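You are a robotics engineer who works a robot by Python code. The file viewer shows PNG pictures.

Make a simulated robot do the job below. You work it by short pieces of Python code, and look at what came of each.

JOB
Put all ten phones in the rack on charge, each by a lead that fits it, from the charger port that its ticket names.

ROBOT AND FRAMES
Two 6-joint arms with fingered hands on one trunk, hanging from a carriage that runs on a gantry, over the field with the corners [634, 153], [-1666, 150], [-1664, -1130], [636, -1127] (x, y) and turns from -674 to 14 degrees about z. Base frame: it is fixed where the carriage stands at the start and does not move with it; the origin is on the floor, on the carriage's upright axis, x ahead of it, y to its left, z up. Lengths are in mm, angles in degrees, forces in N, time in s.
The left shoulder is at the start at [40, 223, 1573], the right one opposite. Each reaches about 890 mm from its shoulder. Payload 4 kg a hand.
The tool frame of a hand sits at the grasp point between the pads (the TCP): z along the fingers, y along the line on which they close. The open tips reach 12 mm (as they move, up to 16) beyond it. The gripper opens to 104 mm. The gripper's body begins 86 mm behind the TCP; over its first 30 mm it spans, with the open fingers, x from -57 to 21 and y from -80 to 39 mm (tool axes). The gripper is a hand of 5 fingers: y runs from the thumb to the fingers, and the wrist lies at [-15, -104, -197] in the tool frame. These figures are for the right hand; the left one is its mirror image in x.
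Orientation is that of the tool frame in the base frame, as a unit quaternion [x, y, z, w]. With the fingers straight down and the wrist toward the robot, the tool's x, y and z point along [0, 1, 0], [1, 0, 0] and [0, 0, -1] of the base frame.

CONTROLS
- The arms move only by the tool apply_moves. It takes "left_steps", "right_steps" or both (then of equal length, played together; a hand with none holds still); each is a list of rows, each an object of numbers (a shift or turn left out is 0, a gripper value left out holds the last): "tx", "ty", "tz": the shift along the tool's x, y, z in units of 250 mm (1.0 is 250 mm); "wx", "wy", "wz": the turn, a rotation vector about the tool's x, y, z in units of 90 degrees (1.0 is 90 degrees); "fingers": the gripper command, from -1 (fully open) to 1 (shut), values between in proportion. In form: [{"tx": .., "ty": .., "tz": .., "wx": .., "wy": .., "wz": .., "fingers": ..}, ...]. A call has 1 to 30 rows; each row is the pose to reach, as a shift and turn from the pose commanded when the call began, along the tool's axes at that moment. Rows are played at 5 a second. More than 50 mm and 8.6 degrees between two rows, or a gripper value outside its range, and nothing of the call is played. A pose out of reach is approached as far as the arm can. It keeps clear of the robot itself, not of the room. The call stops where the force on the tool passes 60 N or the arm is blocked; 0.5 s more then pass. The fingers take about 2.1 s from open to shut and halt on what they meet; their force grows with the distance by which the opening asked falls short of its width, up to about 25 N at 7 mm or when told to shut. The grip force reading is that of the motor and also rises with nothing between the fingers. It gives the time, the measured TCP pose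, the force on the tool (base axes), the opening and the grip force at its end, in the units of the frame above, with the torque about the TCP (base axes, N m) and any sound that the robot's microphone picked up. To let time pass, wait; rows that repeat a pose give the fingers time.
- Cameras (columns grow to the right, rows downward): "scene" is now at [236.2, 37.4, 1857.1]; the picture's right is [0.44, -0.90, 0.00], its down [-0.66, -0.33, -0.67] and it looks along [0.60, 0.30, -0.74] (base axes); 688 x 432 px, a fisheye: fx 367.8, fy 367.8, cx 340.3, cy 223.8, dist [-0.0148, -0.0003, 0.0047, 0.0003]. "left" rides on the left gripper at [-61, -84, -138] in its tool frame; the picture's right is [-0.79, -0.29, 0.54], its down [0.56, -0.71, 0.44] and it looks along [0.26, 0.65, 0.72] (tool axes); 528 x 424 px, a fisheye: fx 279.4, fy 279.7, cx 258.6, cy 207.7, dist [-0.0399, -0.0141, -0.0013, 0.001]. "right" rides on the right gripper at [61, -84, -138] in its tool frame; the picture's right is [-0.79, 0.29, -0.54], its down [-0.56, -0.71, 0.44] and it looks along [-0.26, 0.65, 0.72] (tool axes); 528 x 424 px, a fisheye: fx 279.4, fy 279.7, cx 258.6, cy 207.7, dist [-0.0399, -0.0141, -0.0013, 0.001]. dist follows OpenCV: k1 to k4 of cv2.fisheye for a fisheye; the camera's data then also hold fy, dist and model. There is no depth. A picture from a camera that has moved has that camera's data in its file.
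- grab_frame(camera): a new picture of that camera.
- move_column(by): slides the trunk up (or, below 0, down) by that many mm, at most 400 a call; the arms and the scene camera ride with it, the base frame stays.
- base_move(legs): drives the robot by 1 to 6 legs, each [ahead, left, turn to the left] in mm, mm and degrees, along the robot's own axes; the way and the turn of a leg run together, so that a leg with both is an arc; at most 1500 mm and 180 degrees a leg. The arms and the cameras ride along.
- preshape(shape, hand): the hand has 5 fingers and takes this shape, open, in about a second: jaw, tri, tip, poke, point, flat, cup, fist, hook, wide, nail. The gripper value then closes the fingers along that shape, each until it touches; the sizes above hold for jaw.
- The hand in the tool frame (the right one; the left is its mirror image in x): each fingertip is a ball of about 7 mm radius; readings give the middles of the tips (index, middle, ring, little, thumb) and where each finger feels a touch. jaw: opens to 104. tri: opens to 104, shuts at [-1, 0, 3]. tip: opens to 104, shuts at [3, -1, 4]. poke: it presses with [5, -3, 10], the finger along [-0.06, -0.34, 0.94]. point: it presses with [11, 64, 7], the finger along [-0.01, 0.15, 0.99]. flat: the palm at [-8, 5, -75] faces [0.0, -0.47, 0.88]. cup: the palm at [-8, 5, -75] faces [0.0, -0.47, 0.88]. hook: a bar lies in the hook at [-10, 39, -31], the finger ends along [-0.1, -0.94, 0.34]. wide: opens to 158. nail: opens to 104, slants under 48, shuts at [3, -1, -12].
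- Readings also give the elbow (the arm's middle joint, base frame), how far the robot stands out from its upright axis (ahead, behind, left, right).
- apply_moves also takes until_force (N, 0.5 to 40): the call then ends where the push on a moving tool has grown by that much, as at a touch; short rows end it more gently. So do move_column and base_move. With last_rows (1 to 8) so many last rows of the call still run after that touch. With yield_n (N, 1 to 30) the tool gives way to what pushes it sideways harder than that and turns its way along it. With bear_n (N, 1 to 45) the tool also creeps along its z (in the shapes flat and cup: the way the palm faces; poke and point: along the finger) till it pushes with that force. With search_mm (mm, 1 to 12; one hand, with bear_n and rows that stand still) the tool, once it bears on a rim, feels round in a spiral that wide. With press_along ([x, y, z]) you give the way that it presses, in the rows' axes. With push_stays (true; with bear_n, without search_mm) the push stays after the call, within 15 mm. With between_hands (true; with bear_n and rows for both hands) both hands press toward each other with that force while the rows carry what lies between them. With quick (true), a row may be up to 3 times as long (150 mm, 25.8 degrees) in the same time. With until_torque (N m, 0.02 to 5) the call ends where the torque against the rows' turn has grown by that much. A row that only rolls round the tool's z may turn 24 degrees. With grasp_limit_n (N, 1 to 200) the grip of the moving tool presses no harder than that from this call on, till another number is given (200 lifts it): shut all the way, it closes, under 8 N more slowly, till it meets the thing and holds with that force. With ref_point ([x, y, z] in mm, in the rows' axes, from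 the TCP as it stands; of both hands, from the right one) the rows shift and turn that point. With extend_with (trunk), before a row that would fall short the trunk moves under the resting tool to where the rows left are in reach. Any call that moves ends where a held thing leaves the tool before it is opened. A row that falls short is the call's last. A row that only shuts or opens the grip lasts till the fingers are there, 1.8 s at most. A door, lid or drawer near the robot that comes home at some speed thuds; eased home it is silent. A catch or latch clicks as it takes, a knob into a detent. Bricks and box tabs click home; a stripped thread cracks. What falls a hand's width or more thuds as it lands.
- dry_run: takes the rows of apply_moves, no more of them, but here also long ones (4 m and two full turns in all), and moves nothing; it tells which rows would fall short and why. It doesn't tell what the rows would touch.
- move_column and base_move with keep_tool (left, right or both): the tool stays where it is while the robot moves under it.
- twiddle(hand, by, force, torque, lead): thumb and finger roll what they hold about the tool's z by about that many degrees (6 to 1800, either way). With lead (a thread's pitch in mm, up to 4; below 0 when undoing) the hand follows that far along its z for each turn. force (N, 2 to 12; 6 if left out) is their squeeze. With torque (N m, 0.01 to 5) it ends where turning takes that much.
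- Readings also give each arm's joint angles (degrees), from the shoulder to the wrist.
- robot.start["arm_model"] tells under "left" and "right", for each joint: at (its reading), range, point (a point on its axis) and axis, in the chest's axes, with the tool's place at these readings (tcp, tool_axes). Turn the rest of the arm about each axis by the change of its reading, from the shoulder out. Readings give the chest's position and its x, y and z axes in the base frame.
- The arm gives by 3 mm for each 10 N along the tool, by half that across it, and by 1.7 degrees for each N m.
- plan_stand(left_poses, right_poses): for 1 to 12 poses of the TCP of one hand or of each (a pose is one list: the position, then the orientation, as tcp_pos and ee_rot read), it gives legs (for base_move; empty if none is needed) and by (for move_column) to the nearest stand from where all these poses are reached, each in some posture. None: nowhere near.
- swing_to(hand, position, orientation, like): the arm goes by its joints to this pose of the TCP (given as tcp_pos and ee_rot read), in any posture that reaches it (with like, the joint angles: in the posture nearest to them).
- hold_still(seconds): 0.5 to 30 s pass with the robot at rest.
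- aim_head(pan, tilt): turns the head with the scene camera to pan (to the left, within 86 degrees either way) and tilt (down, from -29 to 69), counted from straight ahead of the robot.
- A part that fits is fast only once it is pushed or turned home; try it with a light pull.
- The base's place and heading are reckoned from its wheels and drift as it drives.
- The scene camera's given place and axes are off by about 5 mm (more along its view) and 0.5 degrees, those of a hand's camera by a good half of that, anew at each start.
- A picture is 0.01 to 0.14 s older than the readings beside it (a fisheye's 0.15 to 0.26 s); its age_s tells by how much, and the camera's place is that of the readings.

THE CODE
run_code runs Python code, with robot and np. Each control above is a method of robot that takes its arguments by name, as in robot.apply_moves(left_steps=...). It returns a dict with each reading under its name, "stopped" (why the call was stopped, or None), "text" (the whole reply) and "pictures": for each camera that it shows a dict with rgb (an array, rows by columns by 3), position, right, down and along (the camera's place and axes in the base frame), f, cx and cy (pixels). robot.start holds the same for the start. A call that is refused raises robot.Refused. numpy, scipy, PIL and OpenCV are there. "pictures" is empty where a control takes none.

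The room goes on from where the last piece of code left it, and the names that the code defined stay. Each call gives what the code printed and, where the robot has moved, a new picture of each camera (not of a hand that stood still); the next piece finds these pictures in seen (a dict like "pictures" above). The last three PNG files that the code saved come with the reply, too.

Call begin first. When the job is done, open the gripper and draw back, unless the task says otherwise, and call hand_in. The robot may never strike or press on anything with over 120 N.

Request:
begin()

```text
The code runs in /workdir/runs/start0.
time_s: 0.0
left_tcp_pos: [515.7, 348.5, 1099.1]
left_ee_rot: [0.707, 0.707, -0.001, 0.0]
left_contact_force: [-0.1, 0.2, 0.6]
left_moment: [0.0, 0.03, 0.02]
left_grip_width: 103.6
left_grip_force: 0.1
left_shape: jaw
left_fingertips: [[-10.7, 57.4, 1.9], [10.5, 59.0, 3.9], [31.2, 59.3, 0.0], [55.1, 55.0, -17.6], [0.3, -58.9, 2.1]]
left_joint angles: [5.7, 13.9, 0.0, 99.3, 12.8, -67.7, 2.4]
left_elbow: [103.0, 306.4, 1246.8]
right_tcp_pos: [612.6, -113.0, 981.0]
right_ee_rot: [0.707, 0.707, -0.001, 0.0]
right_contact_force: [-0.7, 0.8, -0.4]
right_moment: [0.0, -0.03, 0.0]
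right_grip_width: 103.3
right_grip_force: 0.2
right_shape: jaw
right_fingertips: [[10.3, 58.0, 2.5], [-10.0, 59.6, 4.1], [-31.0, 58.7, 0.4], [-54.3, 55.9, -18.1], [0.0, -58.8, 1.9]]
right_joint angles: [26.3, -15.3, 0.0, 44.5, -25.9, -36.2, 18.5]
right_elbow: [214.1, -132.6, 1289.2]
trunk travel left (down, up): [-746.0, 54.0]
robot x, y, heading: [4.3, 2.3, 0.2]
stands out: [688.0, 94.0, 411.0, 291.0]
chest position: [-0.0, -0.2, 1572.7]
chest axes: [[1.0, 0.0, 0.0], [0.0, 1.0, 0.0], [0.0, 0.0, 1.0]]
head pan, tilt: [26.1, 47.7]
at 0 s; pictures: scene, right, left
```

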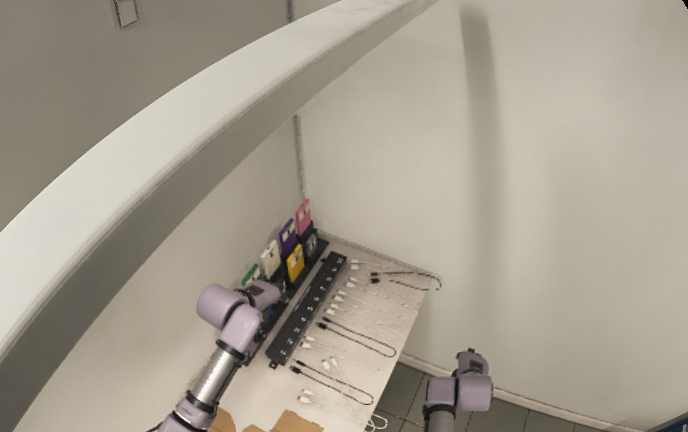

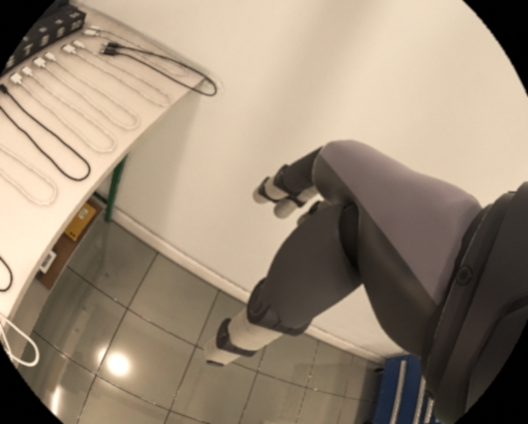

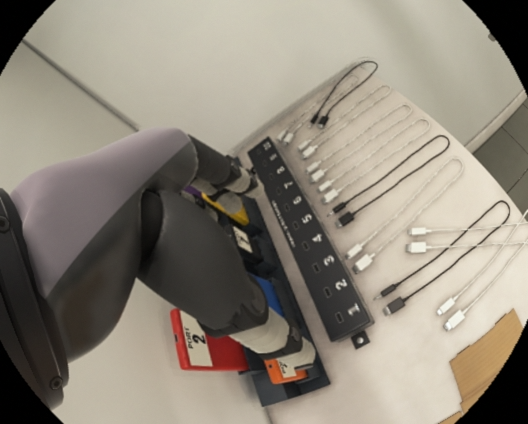

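```python
import numpy as np, cv2, json
from PIL import Image
print(robot.start.keys())
for k,v in robot.start.items():
    if k not in('pictures','text'): print(k, v)
for k,p in robot.start['pictures'].items():
    print(k,{a:b for a,b in p.items() if a!='rgb'})
def save(p,name,crop=None,s=3):
    im=p['rgb'] if isinstance(p,dict) else p
    if crop is not None:
        x0,y0,x1,y1=crop; im=im[y0:y1,x0:x1]
    im=cv2.resize(np.ascontiguousarray(im),None,fx=s,fy=s,interpolation=cv2.INTER_CUBIC)
    Image.fromarray(im).save(name)
P=robot.start['pictures']
save(P['scene'],'a.png',(180,180,460,432),4)
save(P['left'],'b.png',(150,40,528,424),3)
import time
print([m for m in dir(robot) if not m.startswith('_')])
```

```text
dict_keys(['stopped', 'text', 'time_s', 'left_tcp_pos', 'left_ee_rot', 'left_contact_force', 'left_moment', 'left_grip_width', 'left_grip_force', 'left_shape', 'left_fingertips', 'left_joint angles', 'left_elbow', 'right_tcp_pos', 'right_ee_rot', 'right_contact_force', 'right_moment', 'right_grip_width', 'right_grip_force', 'right_shape', 'right_fingertips', 'right_joint angles', 'right_elbow', 'trunk travel left (down, up)', 'robot x, y, heading', 'stands out', 'chest position', 'chest axes', 'head pan, tilt', 'pictures', 'arm_model'])
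stopped None
time_s 0.0
left_tcp_pos [515.7, 348.5, 1099.1]
left_ee_rot [0.707, 0.707, -0.001, 0.0]
left_contact_force [-0.1, 0.2, 0.6]
left_moment [0.0, 0.03, 0.02]
left_grip_width 103.6
left_grip_force 0.1
left_shape jaw
left_fingertips [[-10.7, 57.4, 1.9], [10.5, 59.0, 3.9], [31.2, 59.3, 0.0], [55.1, 55.0, -17.6], [0.3, -58.9, 2.1]]
left_joint angles [5.7, 13.9, 0.0, 99.3, 12.8, -67.7, 2.4]
left_elbow [103.0, 306.4, 1246.8]
right_tcp_pos [612.6, -113.0, 981.0]
right_ee_rot [0.707, 0.707, -0.001, 0.0]
right_contact_force [-0.7, 0.8, -0.4]
right_moment [0.0, -0.03, 0.0]
right_grip_width 103.3
right_grip_force 0.2
right_shape jaw
right_fingertips [[10.3, 58.0, 2.5], [-10.0, 59.6, 4.1], [-31.0, 58.7, 0.4], [-54.3, 55.9, -18.1], [0.0, -58.8, 1.9]]
right_joint angles [26.3, -15.3, 0.0, 44.5, -25.9, -36.2, 18.5]
right_elbow [214.1, -132.6, 1289.2]
trunk travel left (down, up) [-746.0, 54.0]
robot x, y, heading [4.3, 2.3, 0.2]
stands out [688.0, 94.0, 411.0, 291.0]
chest position [-0.0, -0.2, 1572.7]
chest axes [[1.0, 0.0, 0.0], [0.0, 1.0, 0.0], [0.0, 0.0, 1.0]]
head pan, tilt [26.1, 47.7]
arm_model {'left': {'at': [5.71, 13.91, 0.0, 99.26, 12.82, -67.72, 2.4], 'range': [[-66.0, 170.0], [-23.0, 147.0], [0.0, 0.0], [2.0, 144.0], [-164.0, 164.0], [-115.0, 115.0], [-172.0, 172.0]], 'point': [[40.0, 152.4, 0.0], [40.0, 223.0, 0.0], [50.0, 247.8, -99.7], [103.4, 305.7, -329.3], [206.6, 309.1, -332.6], [411.7, 363.5, -277.8], [444.8, 363.5, -321.7]], 'axis': [[0.0, -1.0, 0.0], [0.995, 0.0, 0.0996], [0.0, 0.0, 0.0], [0.0239, -0.9707, -0.2392], [-0.9665, 0.0387, -0.2536], [-0.0333, -0.9991, -0.0253], [-0.6019, -0.0002, 0.7986]], 'slides': [False, False, False, False, False, False, False], 'tcp': [516.2, 348.5, -475.0], 'tool_axes': [[-0.0001, 1.0, 0.0001], [1.0, 0.0001, 0.0001], [0.0001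, 0.0001, -1.0]]}, 'right': {'at': [26.29, -15.25, 0.0, 44.47, -25.92, -36.23, 18.51], 'range': [[-66.0, 170.0], [-23.0, 147.0], [0.0, 0.0], [2.0, 144.0], [-164.0, 164.0], [-115.0, 115.0], [-172.0, 172.0]], 'point': [[40.0, -152.3, 0.0], [40.0, -223.0, 0.0], [84.1, -195.8, -89.3], [214.2, -132.4, -284.2], [296.1, -108.3, -342.5], [508.0, -128.2, -395.0], [541.1, -128.2, -438.9]], 'axis': [[0.0, -1.0, 0.0], [-0.8965, 0.0, -0.443], [0.0, 0.0, 0.0], [0.1165, -0.9648, -0.2359], [0.933, 0.1877, -0.3069], [0.2536, -0.9483, 0.1909], [0.6018, 0.0002, -0.7986]], 'slides': [False, False, False, False, False, False, False], 'tcp': [612.4, -113.2, -592.2], 'tool_axes': [[-0.0001, 1.0, 0.0002], [1.0, 0.0001, 0.0], [0.0, 0.0002, -1.0]]}}
scene {'position': array([ 236.2,   37.4, 1857.1]), 'right': array([ 0.4405, -0.8977,  0.    ]), 'down': array([-0.6641, -0.3259, -0.6729]), 'along': array([ 0.6041,  0.2964, -0.7398]), 'f': 367.8, 'cx': 340.3, 'cy': 223.8, 'fy': 367.8, 'dist': array([-0.0148, -0.0003,  0.0047,  0.0003]), 'model': 'fisheye', 'age_s': 0.18}
right {'position': array([ 527.6,  -54.7, 1117.1]), 'right': array([ 0.2909, -0.7887,  0.5416]), 'down': array([-0.7064, -0.5588, -0.4344]), 'along': array([ 0.6453, -0.2563, -0.7197]), 'f': 279.4, 'cx': 258.6, 'cy': 207.7, 'fy': 279.7, 'dist': array([-0.0399, -0.0141, -0.0013,  0.001 ]), 'model': 'fisheye', 'age_s': 0.236}
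left {'position': array([ 430.9,  285.9, 1236.2]), 'right': array([-0.2883, -0.7884, -0.5434]), 'down': array([-0.7059,  0.5585, -0.4358]), 'along': array([ 0.647 ,  0.2579, -0.7175]), 'f': 279.4, 'cx': 258.6, 'cy': 207.7, 'fy': 279.7, 'dist': array([-0.0399, -0.0141, -0.0013,  0.001 ]), 'model': 'fisheye', 'age_s': 0.183}
['Refused', 'start']
at 0 s; pictures: a.png, b.png
```

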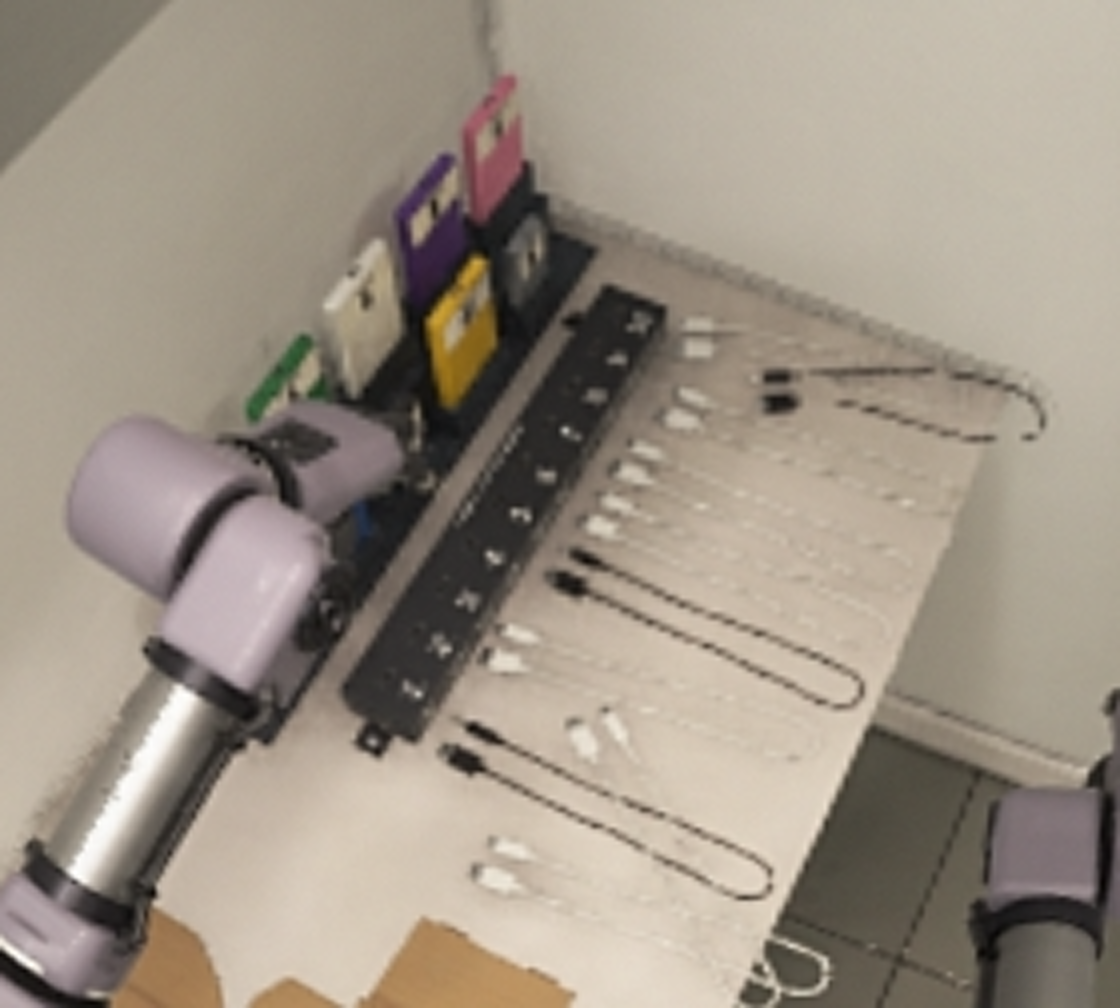

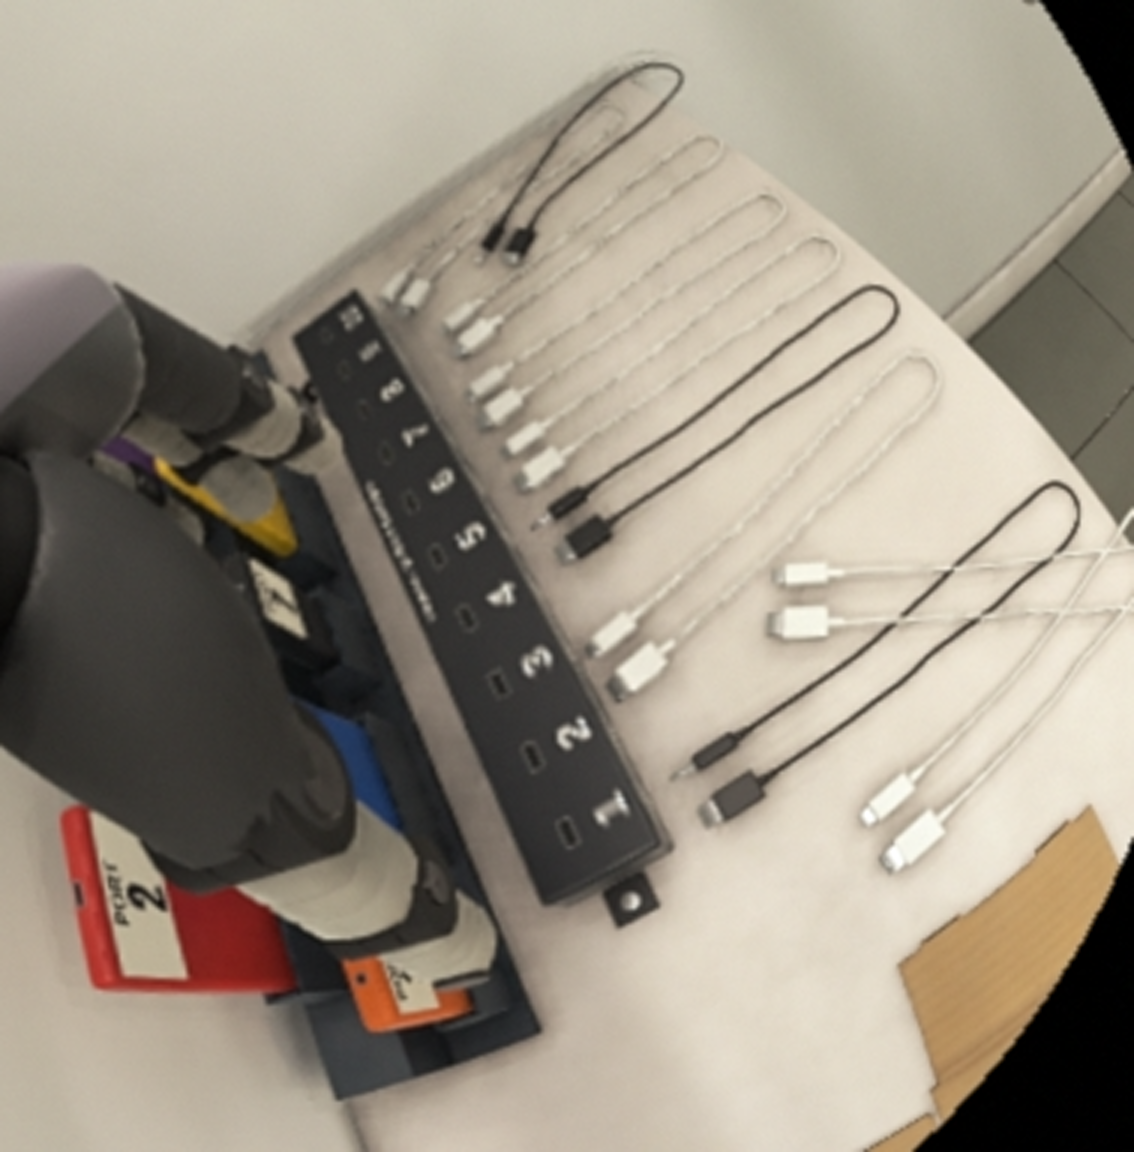

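```python
from scipy.spatial.transform import Rotation as Rot
from PIL import ImageDraw
np.set_printoptions(precision=2,suppress=True,linewidth=160)
def ray(p,u,v):
    x=(u-p['cx'])/p['f']; y=(v-p['cy'])/p['fy']; td=np.hypot(x,y); k=p['dist']; t=td
    for _ in range(20):
        t=td/(1+k[0]*t**2+k[1]*t**4+k[2]*t**6+k[3]*t**8)
    s=np.sin(t)/td if td>1e-9 else 1
    d=p['right']*x*s+p['down']*y*s+p['along']*np.cos(t)
    return d/np.linalg.norm(d)
def proj(p,X):
    X=np.asarray(X,float); d=X-p['position']
    x=d@p['right']; y=d@p['down']; z=d@p['along']; r=np.hypot(x,y); t=np.arctan2(r,z); k=p['dist']
    td=t*(1+k[0]*t**2+k[1]*t**4+k[2]*t**6+k[3]*t**8); s=td/np.maximum(r,1e-9)
    return np.stack([p['cx']+p['f']*x*s,p['cy']+p['fy']*y*s],-1)
def onz(p,u,v,z):
    d=ray(p,u,v); return p['position']+d*(z-p['position'][2])/d[2]
def tri(obs):
    A=np.zeros((3,3)); b=np.zeros(3)
    for p,u,v in obs:
        d=ray(p,u,v); M=np.eye(3)-np.outer(d,d); A+=M; b+=M@p['position']
    X=np.linalg.solve(A,b)
    return X,[np.round(proj(p,X)-[u,v],1) for p,u,v in obs]
S0=P['scene'];L0=P['left'];R0=P['right']
print('1',tri([(S0,180+412/4,180+690/4),(L0,150+610/3,40+808/3)]))
print('10',tri([(S0,180+640/4,180+322/4),(L0,150+350/3,40+318/3)]))
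print('blackA',tri([(S0,180+465/4,180+760/4),(L0,150+738/3,40+797/3)]))
print('blackloop',tri([(S0,180+772/4,180+880/4),(L0,150+1068/3,40+484/3)]))
ims=[]
for pan,tilt in [(80,45),(80,15),(0,30),(-80,30)]:
    r=robot.aim_head(pan=pan,tilt=tilt); p=robot.grab_frame(camera='scene')
    p=p['pictures']['scene']; ims.append(p['rgb'])
Image.fromarray(np.vstack([np.hstack(ims[:2]),np.hstack(ims[2:])])).save('a.png')
print(r['text'])
```

```text
1 (array([497.82, 333.95, 952.44]), [array([-0.2,  0.2]), array([-0.1, -0.8])])
10 (array([885.41, 352.81, 877.32]), [array([1.2, 1.2]), array([-2.7,  0.4])])
blackA (array([486.85, 295.09, 891.08]), [array([-0.3,  0.2]), array([-0.1, -0.8])])
blackloop (array([507.42,  72.87, 862.74]), [array([-0.3,  0.4]), array([-0.4, -0.9])])
time_s: 6.8
left_tcp_pos: [515.7, 348.5, 1099.1]
left_ee_rot: [0.707, 0.707, -0.001, 0.0]
left_contact_force: [0.9, 0.8, -0.3]
left_moment: [0.0, 0.0, 0.0]
left_grip_width: 103.6
left_grip_force: 0.1
left_shape: jaw
left_fingertips: [[-10.7, 57.4, 1.9], [10.5, 59.0, 3.9], [31.2, 59.3, 0.0], [55.1, 55.0, -17.6], [0.3, -58.9, 2.1]]
left_joint angles: [5.7, 13.9, 0.0, 99.3, 12.8, -67.7, 2.4]
left_elbow: [103.0, 306.4, 1246.8]
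right_tcp_pos: [612.6, -113.0, 981.0]
right_ee_rot: [0.707, 0.707, -0.001, 0.0]
right_contact_force: [-0.2, 0.0, 0.1]
right_moment: [0.0, 0.01, -0.02]
right_grip_width: 103.3
right_grip_force: 0.1
right_shape: jaw
right_fingertips: [[10.3, 58.0, 2.5], [-10.0, 59.6, 4.1], [-31.0, 58.7, 0.4], [-54.3, 55.9, -18.1], [0.0, -58.8, 1.9]]
right_joint angles: [26.3, -15.3, 0.0, 44.5, -25.9, -36.2, 18.5]
right_elbow: [214.1, -132.6, 1289.2]
trunk travel left (down, up): [-746.0, 54.0]
robot x, y, heading: [4.3, 2.3, 0.2]
stands out: [688.0, 94.0, 411.0, 291.0]
chest position: [-0.0, -0.2, 1572.7]
chest axes: [[1.0, 0.0, 0.0], [0.0, 1.0, 0.0], [0.0, 0.0, 1.0]]
head pan, tilt: [-80.1, 30.0]
at 7 s; pictures: scene, a.png
```

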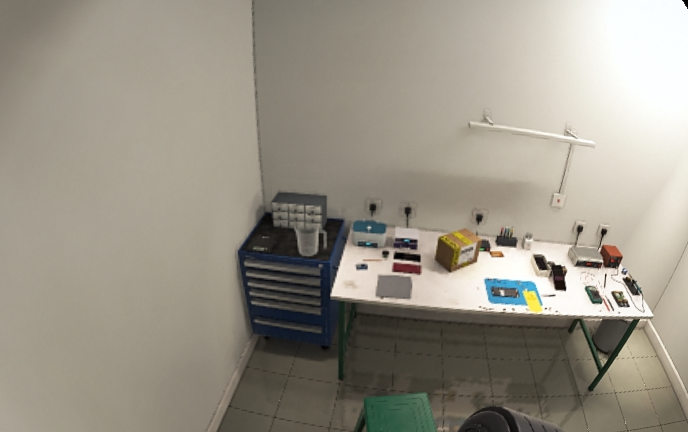

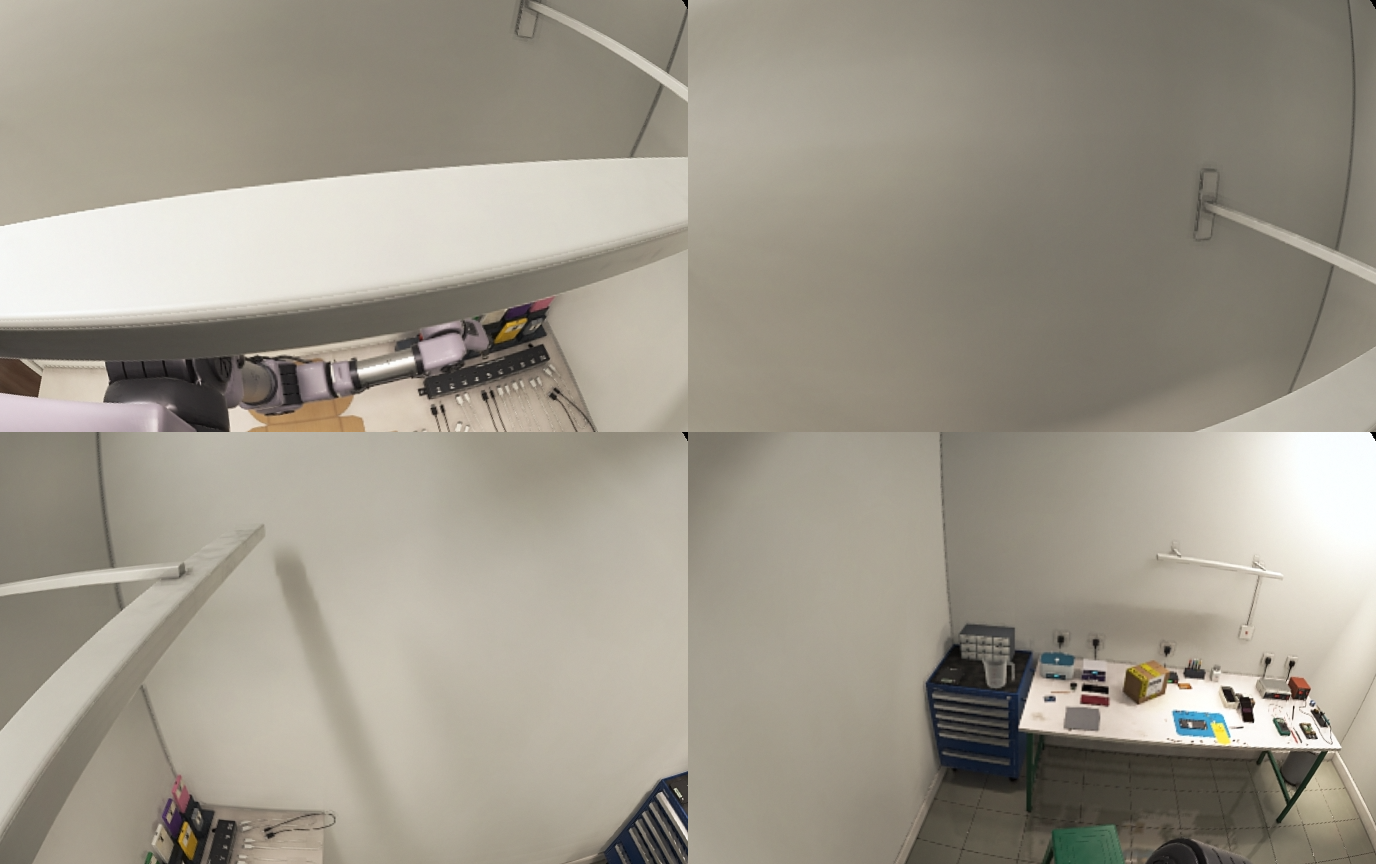

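```python
from scipy.optimize import least_squares
AM=robot.start['arm_model']
ST=dict(robot.start)
def upd(r):
    for k,v in r.items():
        if k not in('pictures',): ST[k]=v
    return r
upd(r)
def pose(h): return np.array(ST[h+'_tcp_pos'],float),Rot.from_quat(ST[h+'_ee_rot']).as_matrix()
def RV(ax,deg): 
    ax=np.array(ax,float); return Rot.from_rotvec(ax/np.linalg.norm(ax)*np.radians(deg)).as_matrix()
Rx=lambda d:RV([1,0,0],d); Ry=lambda d:RV([0,1,0],d); Rz=lambda d:RV([0,0,1],d)
RD=np.array([[0,1,0],[1,0,0],[0,0,-1.]]).T
JI=[0,1,3,4,5,6]
def _rod(a,t):
    K=np.array([[0,-a[2],a[1]],[a[2],0,-a[0]],[-a[1],a[0],0]]); return np.eye(3)+np.sin(t)*K+(1-np.cos(t))*K@K
AMn={h:dict(at=np.array(AM[h]['at']),pt=np.array(AM[h]['point']),ax=np.array([np.array(a)/max(np.linalg.norm(a),1e-9) for a in AM[h]['axis']]),tcp=np.array(AM[h]['tcp']),R=np.array(AM[h]['tool_axes']).T,rg=np.array(AM[h]['range'])) for h in('left','right')}
def fk(h,q,jac=False):
    m=AMn[h]; R=np.eye(3); t=np.zeros(3); pts=[];axs=[]
    for i,j in enumerate(JI):
        pts.append(R@m['pt'][j]+t); axs.append(R@m['ax'][j])
        Q=_rod(m['ax'][j],np.radians(q[i]-m['at'][j]))
        t=t+R@(m['pt'][j]-Q@m['pt'][j]); R=R@Q
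    p=R@m['tcp']+t
    if jac:
        J=np.array([np.r_[np.cross(a,p-c),a*200] for a,c in zip(axs,pts)]).T
        return p,R@m['R'],np.array(pts),J
    return p,R@m['R'],np.array(pts)
def ik1(h,p,R,q0,it=40):
    rg=AMn[h]['rg'][JI]; q=np.array(q0,float)
    for _ in range(it):
        pp,RR,pts,J=fk(h,q,True)
        e=np.r_[p-pp,Rot.from_matrix(R@RR.T).as_rotvec()*200]
        if np.linalg.norm(e)<0.3: return q,np.linalg.norm(e)
        dq=np.degrees(np.linalg.solve(J.T@J+100*np.eye(6),J.T@e)); m=np.abs(dq).max()
        if m>25: dq*=25/m
        q=np.clip(q+dq,rg[:,0],rg[:,1])
    return q,np.linalg.norm(e)
def chest(): return np.array(ST['chest position'],float),np.array(ST['chest axes'],float).T
def qnow(h): return np.array(ST[h+'_joint angles'])[JI]
def ikall(h,p,R,C=None,n=14,seed=0):
    c,Rc=C if C is not None else chest(); pl=Rc.T@(np.array(p,float)-c); Rl=Rc.T@R
    rg=AMn[h]['rg'][JI]; rs=np.random.RandomState(seed); out=[]
    for k in range(n):
        q0=np.array([rs.uniform(-20,70),rs.uniform(0,60),rs.uniform(30,120),rs.uniform(-150,150),rs.uniform(-90,90),rs.uniform(-150,150)])
        q,e=ik1(h,pl,Rl,q0)
        if e<1 and not any(np.abs(q-o).max()<3 for o in out): out.append(q)
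    return out
def margin(h,q):
    rg=AMn[h]['rg'][JI]; return min((q-rg[:,0]).min(),(rg[:,1]-q).min())
for h in('left','right'):
    p,R=pose(h); print(h,qnow(h),ikall(h,p,R))
t=time.time()
for a in (0,30,45,60,80):
    for h in ('left','right'):
        print(a,h,[np.round(q) for q in ikall(h,[520,200 if h=='right' else 300,1080],Rx(a)@RD)])
print(time.time()-t)
```

```text
left [  5.7  13.9  99.3  12.8 -67.7   2.4] [array([  5.69,  14.07,  99.55,  13.03, -68.06,   2.51])]
right [ 26.3 -15.3  44.5 -25.9 -36.2  18.5] [array([ 26.35, -15.31,  44.47, -26.04, -36.4 ,  18.54])]
0 left [array([  6.,   5.,  97.,   5., -66.,   1.])]
0 right []
30 left [array([  6.,  -9.,  87., -38., -56.,  -2.])]
30 right []
45 left [array([  6., -12.,  78., -61., -51.,   7.])]
45 right []
60 left [array([  7., -12.,  68., -84., -51.,  20.])]
60 right []
80 left [array([  11.,  -11.,   51., -109.,  -60.,   34.])]
80 right []
5.142663955688477
at 7 s; pictures: none, as the robot has not moved
```

```python
def shot(c): 
    r=robot.grab_frame(camera=c); return r['pictures'][c]
upd(robot.aim_head(pan=55,tilt=30)); A1=shot('scene')
r=upd(robot.base_move(legs=[[0,-450,0]])); print(r['stopped'],r['robot x, y, heading'],r['chest position'])
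A2=shot('scene')
r=upd(robot.base_move(legs=[[-400,0,0]])); print(r['stopped'],r['robot x, y, heading'],r['chest position'])
A3=shot('scene')
save(A2,'a.png',None,2); save(A3,'b.png',None,2)
```

```text
None [-3.6, -446.7, -0.1] [0.7, -446.7, 1572.7]
None [-406.2, -443.1, -0.1] [-404.0, -446.6, 1573.9]
at 15 s; pictures: scene, right, left, a.png, b.png
```

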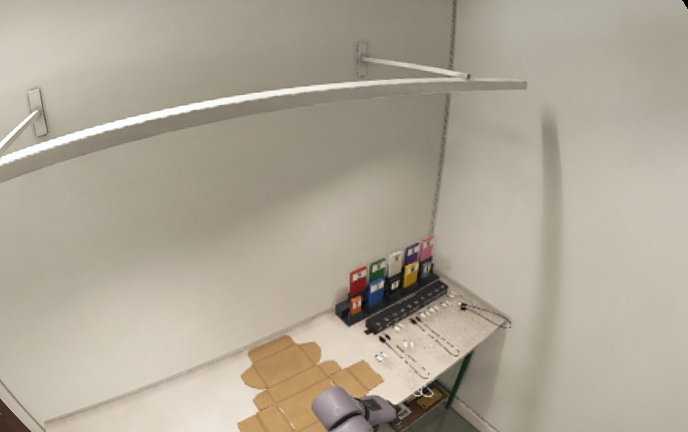

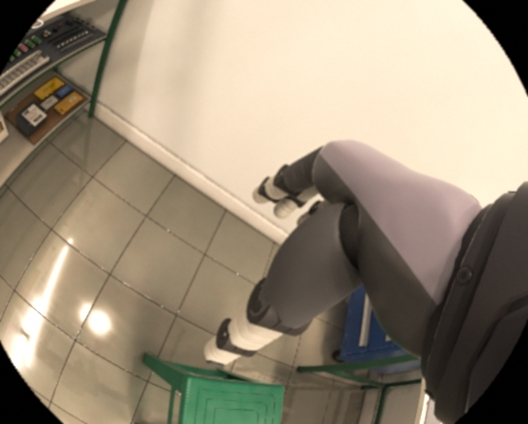

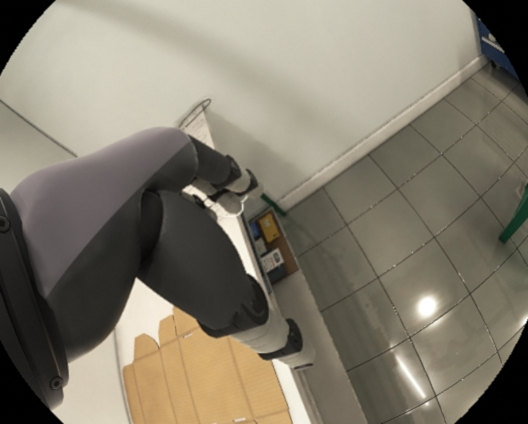

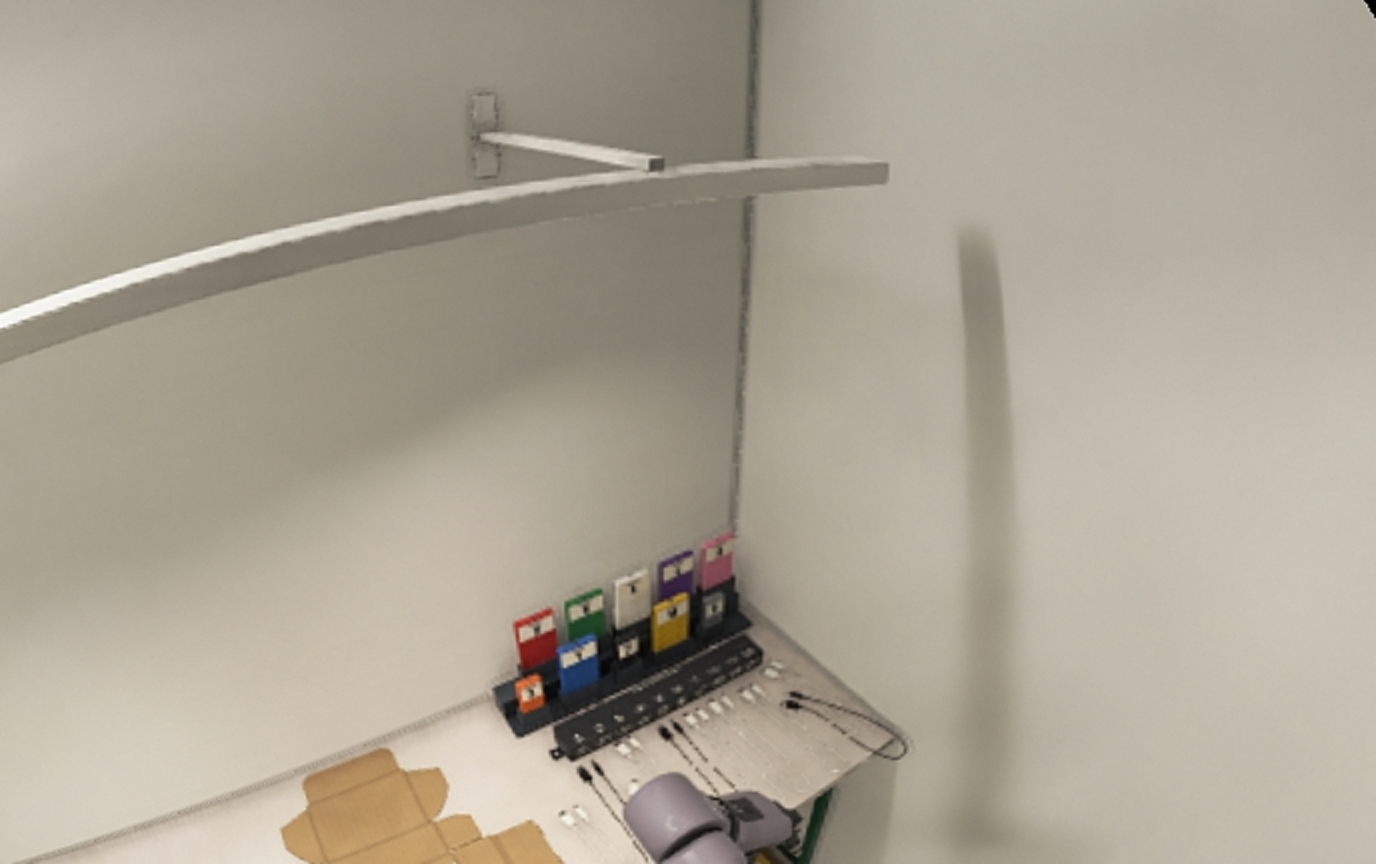

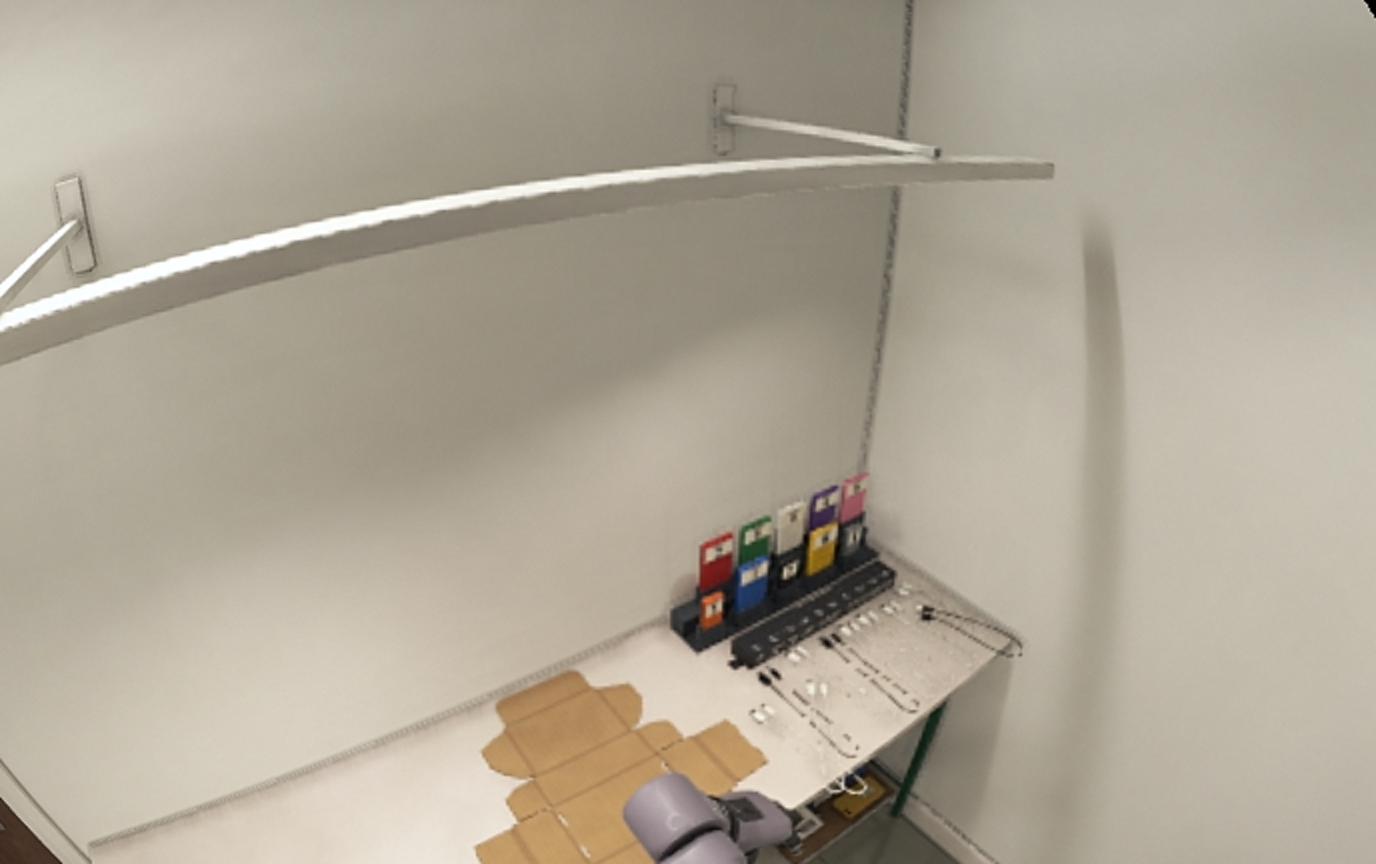

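```python
def T2(n,a,b): 
    X,e=tri([(A2,a[0]/2-.25,a[1]/2-.25),(A3,b[0]/2-.25,b[1]/2-.25)]); print(n,X,e)
T2('lamp end',(888,182),(1054,177))
T2('lamp arm',(657,163),(937,153))
T2('bracket',(484,138),(725,119))
T2('corner',(741,400),(886,300))
T2('red TL',(514,624),(699,543))
T2('pink TR',(735,533),(868,473))
T2('orange TL',(516,682),(700,598))
T2('rack FL',(520,736),(697,651))
T2('screw',(557,753),(735,664))
T2('blackA',(585,774),(764,679))
T2('blackA2',(793,705),(926,614))
T2('loop',(906,748),(1021,648))
T2('cardb',(386,748),(574,671))
```

```text
lamp end [ 833.78  132.42 1768.65] [array([0.1, 0.6]), array([-0. , -0.4])]
lamp arm [ 561.68  160.62 1798.1 ] [array([0.1, 1.4]), array([-0. , -0.9])]
bracket [ 555.8   562.64 1798.65] [array([0. , 0.4]), array([-0. , -0.3])]
corner [ 809.61  375.36 1460.43] [array([ -8.9, -13.2]), array([ 7.1, 10.7])]
red TL [ 501.23  543.52 1012.46] [array([-0.2, -0.4]), array([0.2, 0.4])]
pink TR [ 985.96  540.   1003.42] [array([0.2, 0.6]), array([-0.2, -0.5])]
orange TL [468.52 495.15 922.98] [array([0. , 0.1]), array([-0. , -0.1])]
rack FL [445.32 471.07 807.41] [array([0.1, 0.2]), array([-0.1, -0.1])]
screw [484.66 398.13 808.38] [array([0.3, 0.5]), array([-0.2, -0.5])]
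blackA [503.5  330.56 809.81] [array([0.2, 0.4]), array([-0.2, -0.4])]
blackA2 [899.59 243.85 817.52] [array([-0.2, -0.3]), array([0.2, 0.3])]
loop [1011.52   43.7   789.21] [array([-0.1, -0.1]), array([0.1, 0.1])]
cardb [208.37 556.81 818.19] [array([0.3, 0.8]), array([-0.3, -0.7])]
at 15 s; pictures: none, as the robot has not moved
```

```python
CMD={h:pose(h) for h in('left','right')}
GRIP={'left':-1,'right':-1}
def mkrow(p0,R0,p,R,f=None):
    t=R0.T@(np.array(p,float)-p0)/250; w=Rot.from_matrix(R0.T@R).as_rotvec()/(np.pi/2)
    d=dict(tx=t[0],ty=t[1],tz=t[2],wx=w[0],wy=w[1],wz=w[2])
    d={k:float(v) for k,v in d.items()}
    if f is not None: d['fingers']=float(f)
    return d
def interp(p0,R0,p,R,smm=35,sdeg=7,nmin=1):
    rv=Rot.from_matrix(R0.T@R).as_rotvec(); p=np.array(p,float)
    n=int(max(nmin,np.ceil(np.linalg.norm(p-p0)/smm),np.ceil(np.degrees(np.linalg.norm(rv))/sdeg)))
    return [(p0+(p-p0)*k/n,R0@Rot.from_rotvec(rv*k/n).as_matrix()) for k in range(1,n+1)]
LAST={}
def brief(h):
    p,R=pose(h)
    return f"{h}: p={p} F={ST[h+'_contact_force']} w={ST[h+'_grip_width']} gf={ST[h+'_grip_force']} q={qnow(h)} stop={ST['stopped']}"
def play(h,path,f=None,**kw):
    "path: absolute poses; rows are taken relative to the measured pose"
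    r=None
    for i in range(0,len(path),30):
        p0,R0=pose(h)
        rows=[mkrow(p0,R0,p,R,f) for p,R in path[i:i+30]]
        r=upd(robot.apply_moves(**{h+'_steps':rows},**kw)); LAST.update(r['pictures'])
        if r['stopped']: print('STOPPED',r['stopped']); break
    return r
def goto(h,p,R=None,f=None,smm=35,sdeg=7,hold=0,**kw):
    p0,R0=pose(h); R=R0 if R is None else R
    path=interp(p0,R0,p,R,smm,sdeg); path+=[path[-1]]*hold
    r=play(h,path,f,**kw); pp,RR=pose(h)
    e=np.linalg.norm(pp-p); a=np.degrees(Rot.from_matrix(RR.T@R).magnitude())
    if (e>3 or a>2) and not r['stopped']: print('short',h,round(e,1),round(a,1))
    return r
c,Rc=chest()
goto('right',c+[430,-230,-450],RD); goto('left',c+[430,230,-450],RD)
print(brief('left'));print(brief('right'),ST['stands out'])
upd(robot.aim_head(pan=0,tilt=40))
r=upd(robot.base_move(legs=[[0,0,-135],[0,0,-135]])); print(r['text'])
```

```text
short right 258.7 0.4
left: p=[  27.6 -216.8 1124.3] F=[-0.2, 0.3, 1.0] w=103.8 gf=0.1 q=[ -5.9 -10.2 119.   -7.7 -75.8  -5.1] stop=None
right: p=[ 207.5 -561.7  980.1] F=[0.7, 0.7, 0.1] w=103.6 gf=0.1 q=[ 26.3 -15.3  44.5 -25.9 -36.2  18.5] stop=None [688.0, 94.0, 294.0, 291.0]
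time_s: 30.5
left_tcp_pos: [-646.7, -21.7, 1124.9]
left_ee_rot: [-0.013, 1.0, 0.0, 0.0]
left_contact_force: [-0.1, -0.9, 0.3]
left_moment: [-0.02, 0.0, -0.02]
left_grip_width: 103.8
left_grip_force: 0.0
left_shape: jaw
left_fingertips: [[-10.7, 57.4, 1.9], [10.5, 59.0, 3.9], [31.2, 59.3, 0.0], [55.1, 55.0, -17.6], [0.3, -58.9, 2.1]]
left_joint angles: [-5.8, -10.3, 0.0, 119.0, -7.8, -75.8, -5.1]
left_elbow: [-568.2, -414.1, 1234.6]
right_tcp_pos: [-307.6, 169.1, 982.3]
right_ee_rot: [-0.013, 1.0, -0.001, 0.001]
right_contact_force: [-0.3, 0.1, 0.0]
right_moment: [-0.01, 0.01, 0.03]
right_grip_width: 103.6
right_grip_force: 0.1
right_shape: jaw
right_fingertips: [[10.3, 58.0, 2.5], [-10.0, 59.6, 4.1], [-31.0, 58.7, 0.4], [-54.3, 55.9, -18.1], [0.0, -58.8, 1.9]]
right_joint angles: [26.3, -15.2, 0.0, 44.5, -25.9, -36.2, 18.5]
right_elbow: [-275.1, -227.9, 1287.6]
trunk travel left (down, up): [-746.0, 54.0]
robot x, y, heading: [-405.5, -445.1, 91.5]
stands out: [688.0, 94.0, 294.0, 291.0]
chest position: [-404.1, -446.7, 1573.9]
chest axes: [[-0.0265, 0.9996, 0.0], [-0.9996, -0.0265, 0.0001], [0.0001, 0.0, 1.0]]
head pan, tilt: [0.0, 40.0]
at 30 s; pictures: scene, right, left
```

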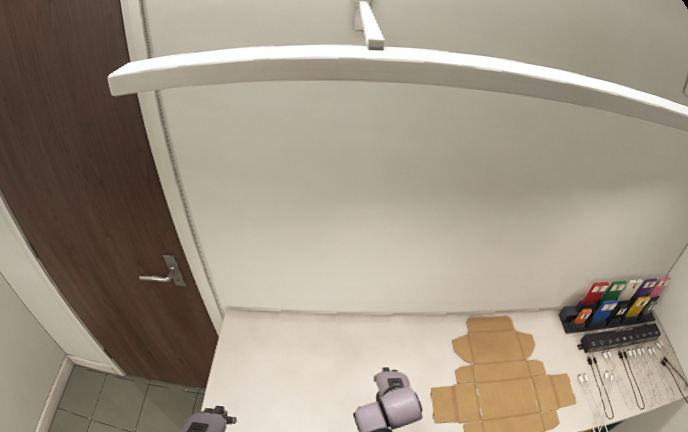

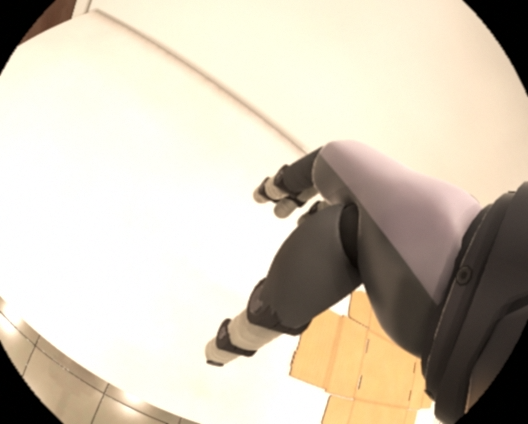

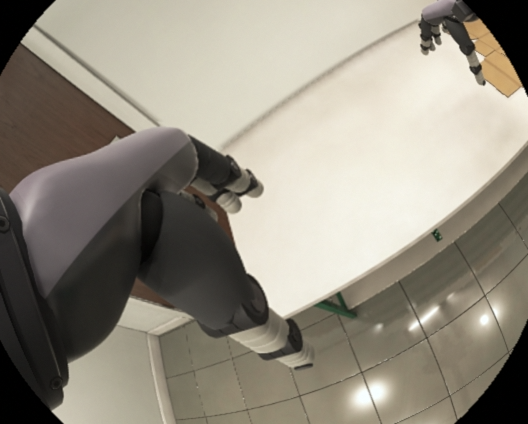

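```python
c,Rc=chest()
p0,R0=pose('right')
tgt=c+Rc@[430,-230,-450]
rows=[mkrow(p0,R0,p,R) for p,R in interp(p0,R0,tgt,R0)]
r=robot.dry_run(right_steps=rows); print(r['text']); print(r.keys())
print(ikall('right',tgt,R0))
```

```text
right hand would fall short: row 1, 2, 3, 4, 5, 6, 7, 8 (row 1: the arm would meet the robot's body; short by 33.0 mm and 0.0 degrees; another posture of the arm reaches the last pose; with extend_with the robot looks for a place from which the rows are in reach)
right fingertips at the last pose, as now bent (base frame): [[-197.0, 47.0, 1119.0], [-176.0, 49.0, 1118.0], [-155.0, 49.0, 1122.0], [-131.0, 46.0, 1140.0], [-183.0, -70.0, 1120.0]]
dict_keys(['stopped', 'text', 'right hand would fall short', 'right fingertips at the last pose, as now bent (base frame)', 'pictures'])
[array([ -6.05, -10.64, 118.96,  -8.14, -75.66,  -5.32]), array([  -6.  ,   21.25,  117.31, -163.99,   73.08, -170.01])]
at 30 s; pictures: scene
```

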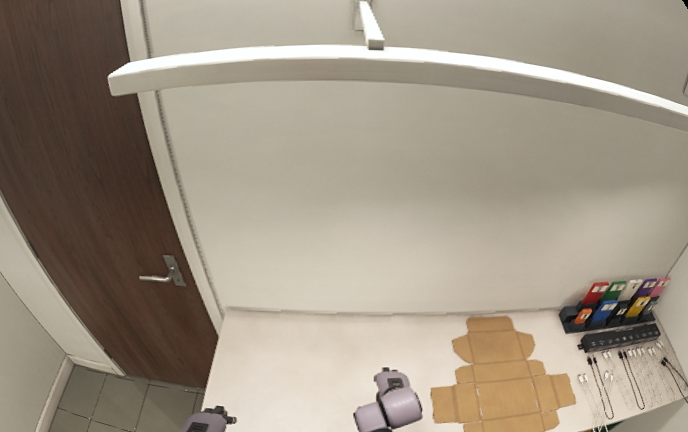

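```python
p0,R0=pose('right')
goto('right',c+Rc@[612,-260,-590],R0); goto('right',c+Rc@[450,-280,-450],R0); print(brief('right'))
RC90=Rz(90)
def ori(b,s,yaw=0): # tool z tilted b deg toward +y, tool y along s*x
    return Rz(yaw)@Rx(b)@(RD if s>0 else Rz(180)@RD)
def show(h,C,lst):
    for n,p,R in lst:
        out=[]
        for q in ikall(h,p,R,C,n=8):
            e=C[0]+C[1]@fk(h,q)[2][2]
            out.append(f"{np.round(q).astype(int)} el{np.round(e).astype(int)}")
        print('  ',n,' | '.join(out))
for C in [(np.array([630,-150,1400.]),RC90)]:
  for h in('left','right'):
    print(h,C[0])
    for s in(1,-1):
        show(h,C,[(f'pick{x} s{s}',[x,330,815],ori(35,s)) for x in(450,700,950)])
        show(h,C,[(f'chg{x} s{s}',[x,425,870],ori(55,s)) for x in(520,930)])
        show(h,C,[(f'ph{x} s{s}',[x,540,1030],ori(55,s)) for x in(520,950)])
```

```text
right: p=[-135.2   10.2 1121.8] F=[0.7, -0.8, -0.5] w=103.6 gf=0.1 q=[ -4.    2.6 116.6   2.  -75.4   1.2] stop=None
left [ 630. -150. 1400.]
   pick450 s1 [   0    2   90   45  -63 -113] el[ 393  -80 1056] | [   1   12   70 -115   53   48] el[ 336  -72 1064]
   pick700 s1 [   4  -17   65 -147   43   55] el[ 508  -58 1074]
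   pick950 s1 
   chg520 s1 [   7   -7   85   44  -50 -128] el[ 448  -39 1064] | [   8    2   64 -110   41   27] el[ 398  -31 1064]
   chg930 s1 
   ph520 s1 [  27   -8   84   34  -63 -111] el[ 454   73 1111] | [  28    4   66 -126   53   53] el[ 385   80 1112]
   ph950 s1 
   pick450 s-1 [ -1 -21  64 -79 -54 143] el[ 528  -85 1077] | [ -3 -15  88 120  60 -63] el[ 499  -96 1067]
   pick700 s-1 
   pick950 s-1 
   chg520 s-1 
   chg930 s-1 
   ph520 s-1 [ 27 -23  76 110  62 -58] el[ 541   59 1130]
   ph950 s-1 
right [ 630. -150. 1400.]
   pick450 s1 
   pick700 s1 
   pick950 s1 [ -2  -5  72 -59 -50 132] el[ 820  -93 1057] | [ -3   6  91 142  61 -65] el[ 888 -100 1056]
   chg520 s1 
   chg930 s1 [  6  -5  61 -79 -41 161] el[ 824  -42 1063] | [  5   1  84 128  48 -48] el[ 861  -52 1060]
   ph520 s1 
   ph950 s1 [ 25  -5  67 -57 -52 130] el[ 821   61 1101] | [ 23   6  86 143  62 -67] el[ 886   54 1098]
   pick450 s-1 
   pick700 s-1 [   0  -14   88   29  -61 -114] el[ 769  -78 1067] | [   1   -1   72 -131   51   53] el[ 846  -72 1057]
   pick950 s-1 [   2   22   83   68  -61 -119] el[ 984  -70 1083] | [  4  25  58 -96  57  35] el[1001  -57 1092]
   chg520 s-1 [  14  -22   48 -124   24   22] el[ 727   -5 1096]
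   chg930 s-1 [   9   20   79   75  -51 -135] el[ 969  -31 1084] | [ 11  20  53 -85  50  14] el[ 973  -18 1090]
   ph520 s-1 [  34  -20   53 -150   39   59] el[ 737   95 1147]
   ph950 s-1 [  30   21   77   66  -64 -119] el[ 975   75 1135] | [ 32  24  51 -99  60  35] el[ 994   82 1150]
at 34 s; pictures: scene, right
```

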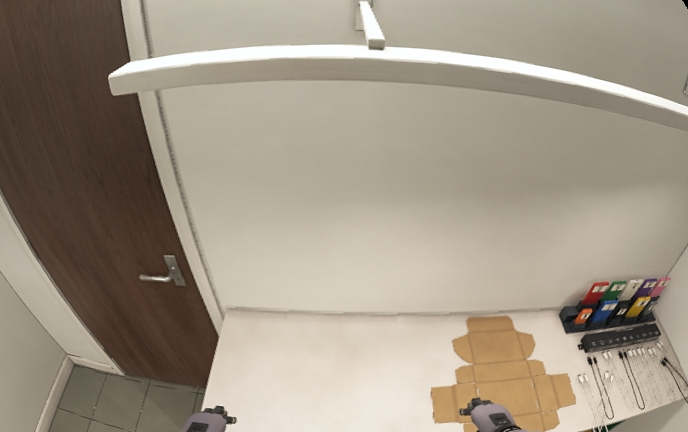

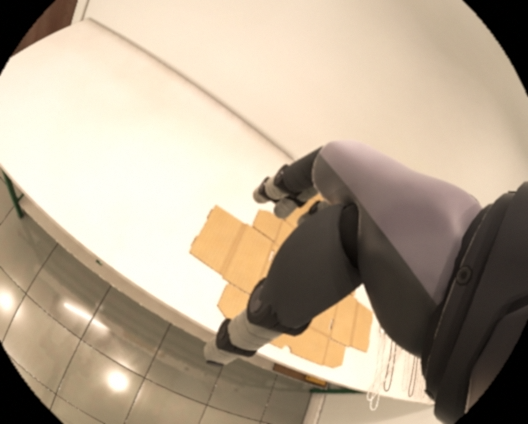

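```python
def grip(h,f,n=1,**kw):
    r=upd(robot.apply_moves(**{h+'_steps':[dict(fingers=float(f))]*n},**kw)); LAST.update(r['pictures']); return r
ims=[]
for shp in('tip','tri','nail'):
    upd(robot.preshape(shape=shp,hand='right'))
    for f in(0.4,0.75,1):
        r=grip('right',f,2); print(shp,f,r['right_grip_width'],r['right_grip_force'],r['right_fingertips'])
        if f==0.75: ims.append(r['pictures']['right']['rgb'])
Image.fromarray(np.hstack(ims)).save('a.png')
print(r['text'])
```

```text
tip 0.4 30.3 0.0 [[6.8, 22.0, 3.9], [-9.6, -3.2, -46.4], [-26.8, -7.7, -54.6], [-42.0, -10.3, -62.5], [-1.2, -22.6, 3.3]]
tip 0.75 12.7 0.1 [[7.0, 11.2, 4.4], [-9.6, -3.2, -46.4], [-25.7, -7.3, -55.3], [-42.6, -9.8, -61.0], [0.1, -13.4, 3.1]]
Traceback (most recent call last):
  File "code9", line 9, in <module>
    if f==0.75: ims.append(r['pictures']['right']['rgb'])
                           ~~~~~~~~~~~~~^^^^^^^^^
KeyError: 'right'
at 38 s; pictures: scene, right
```

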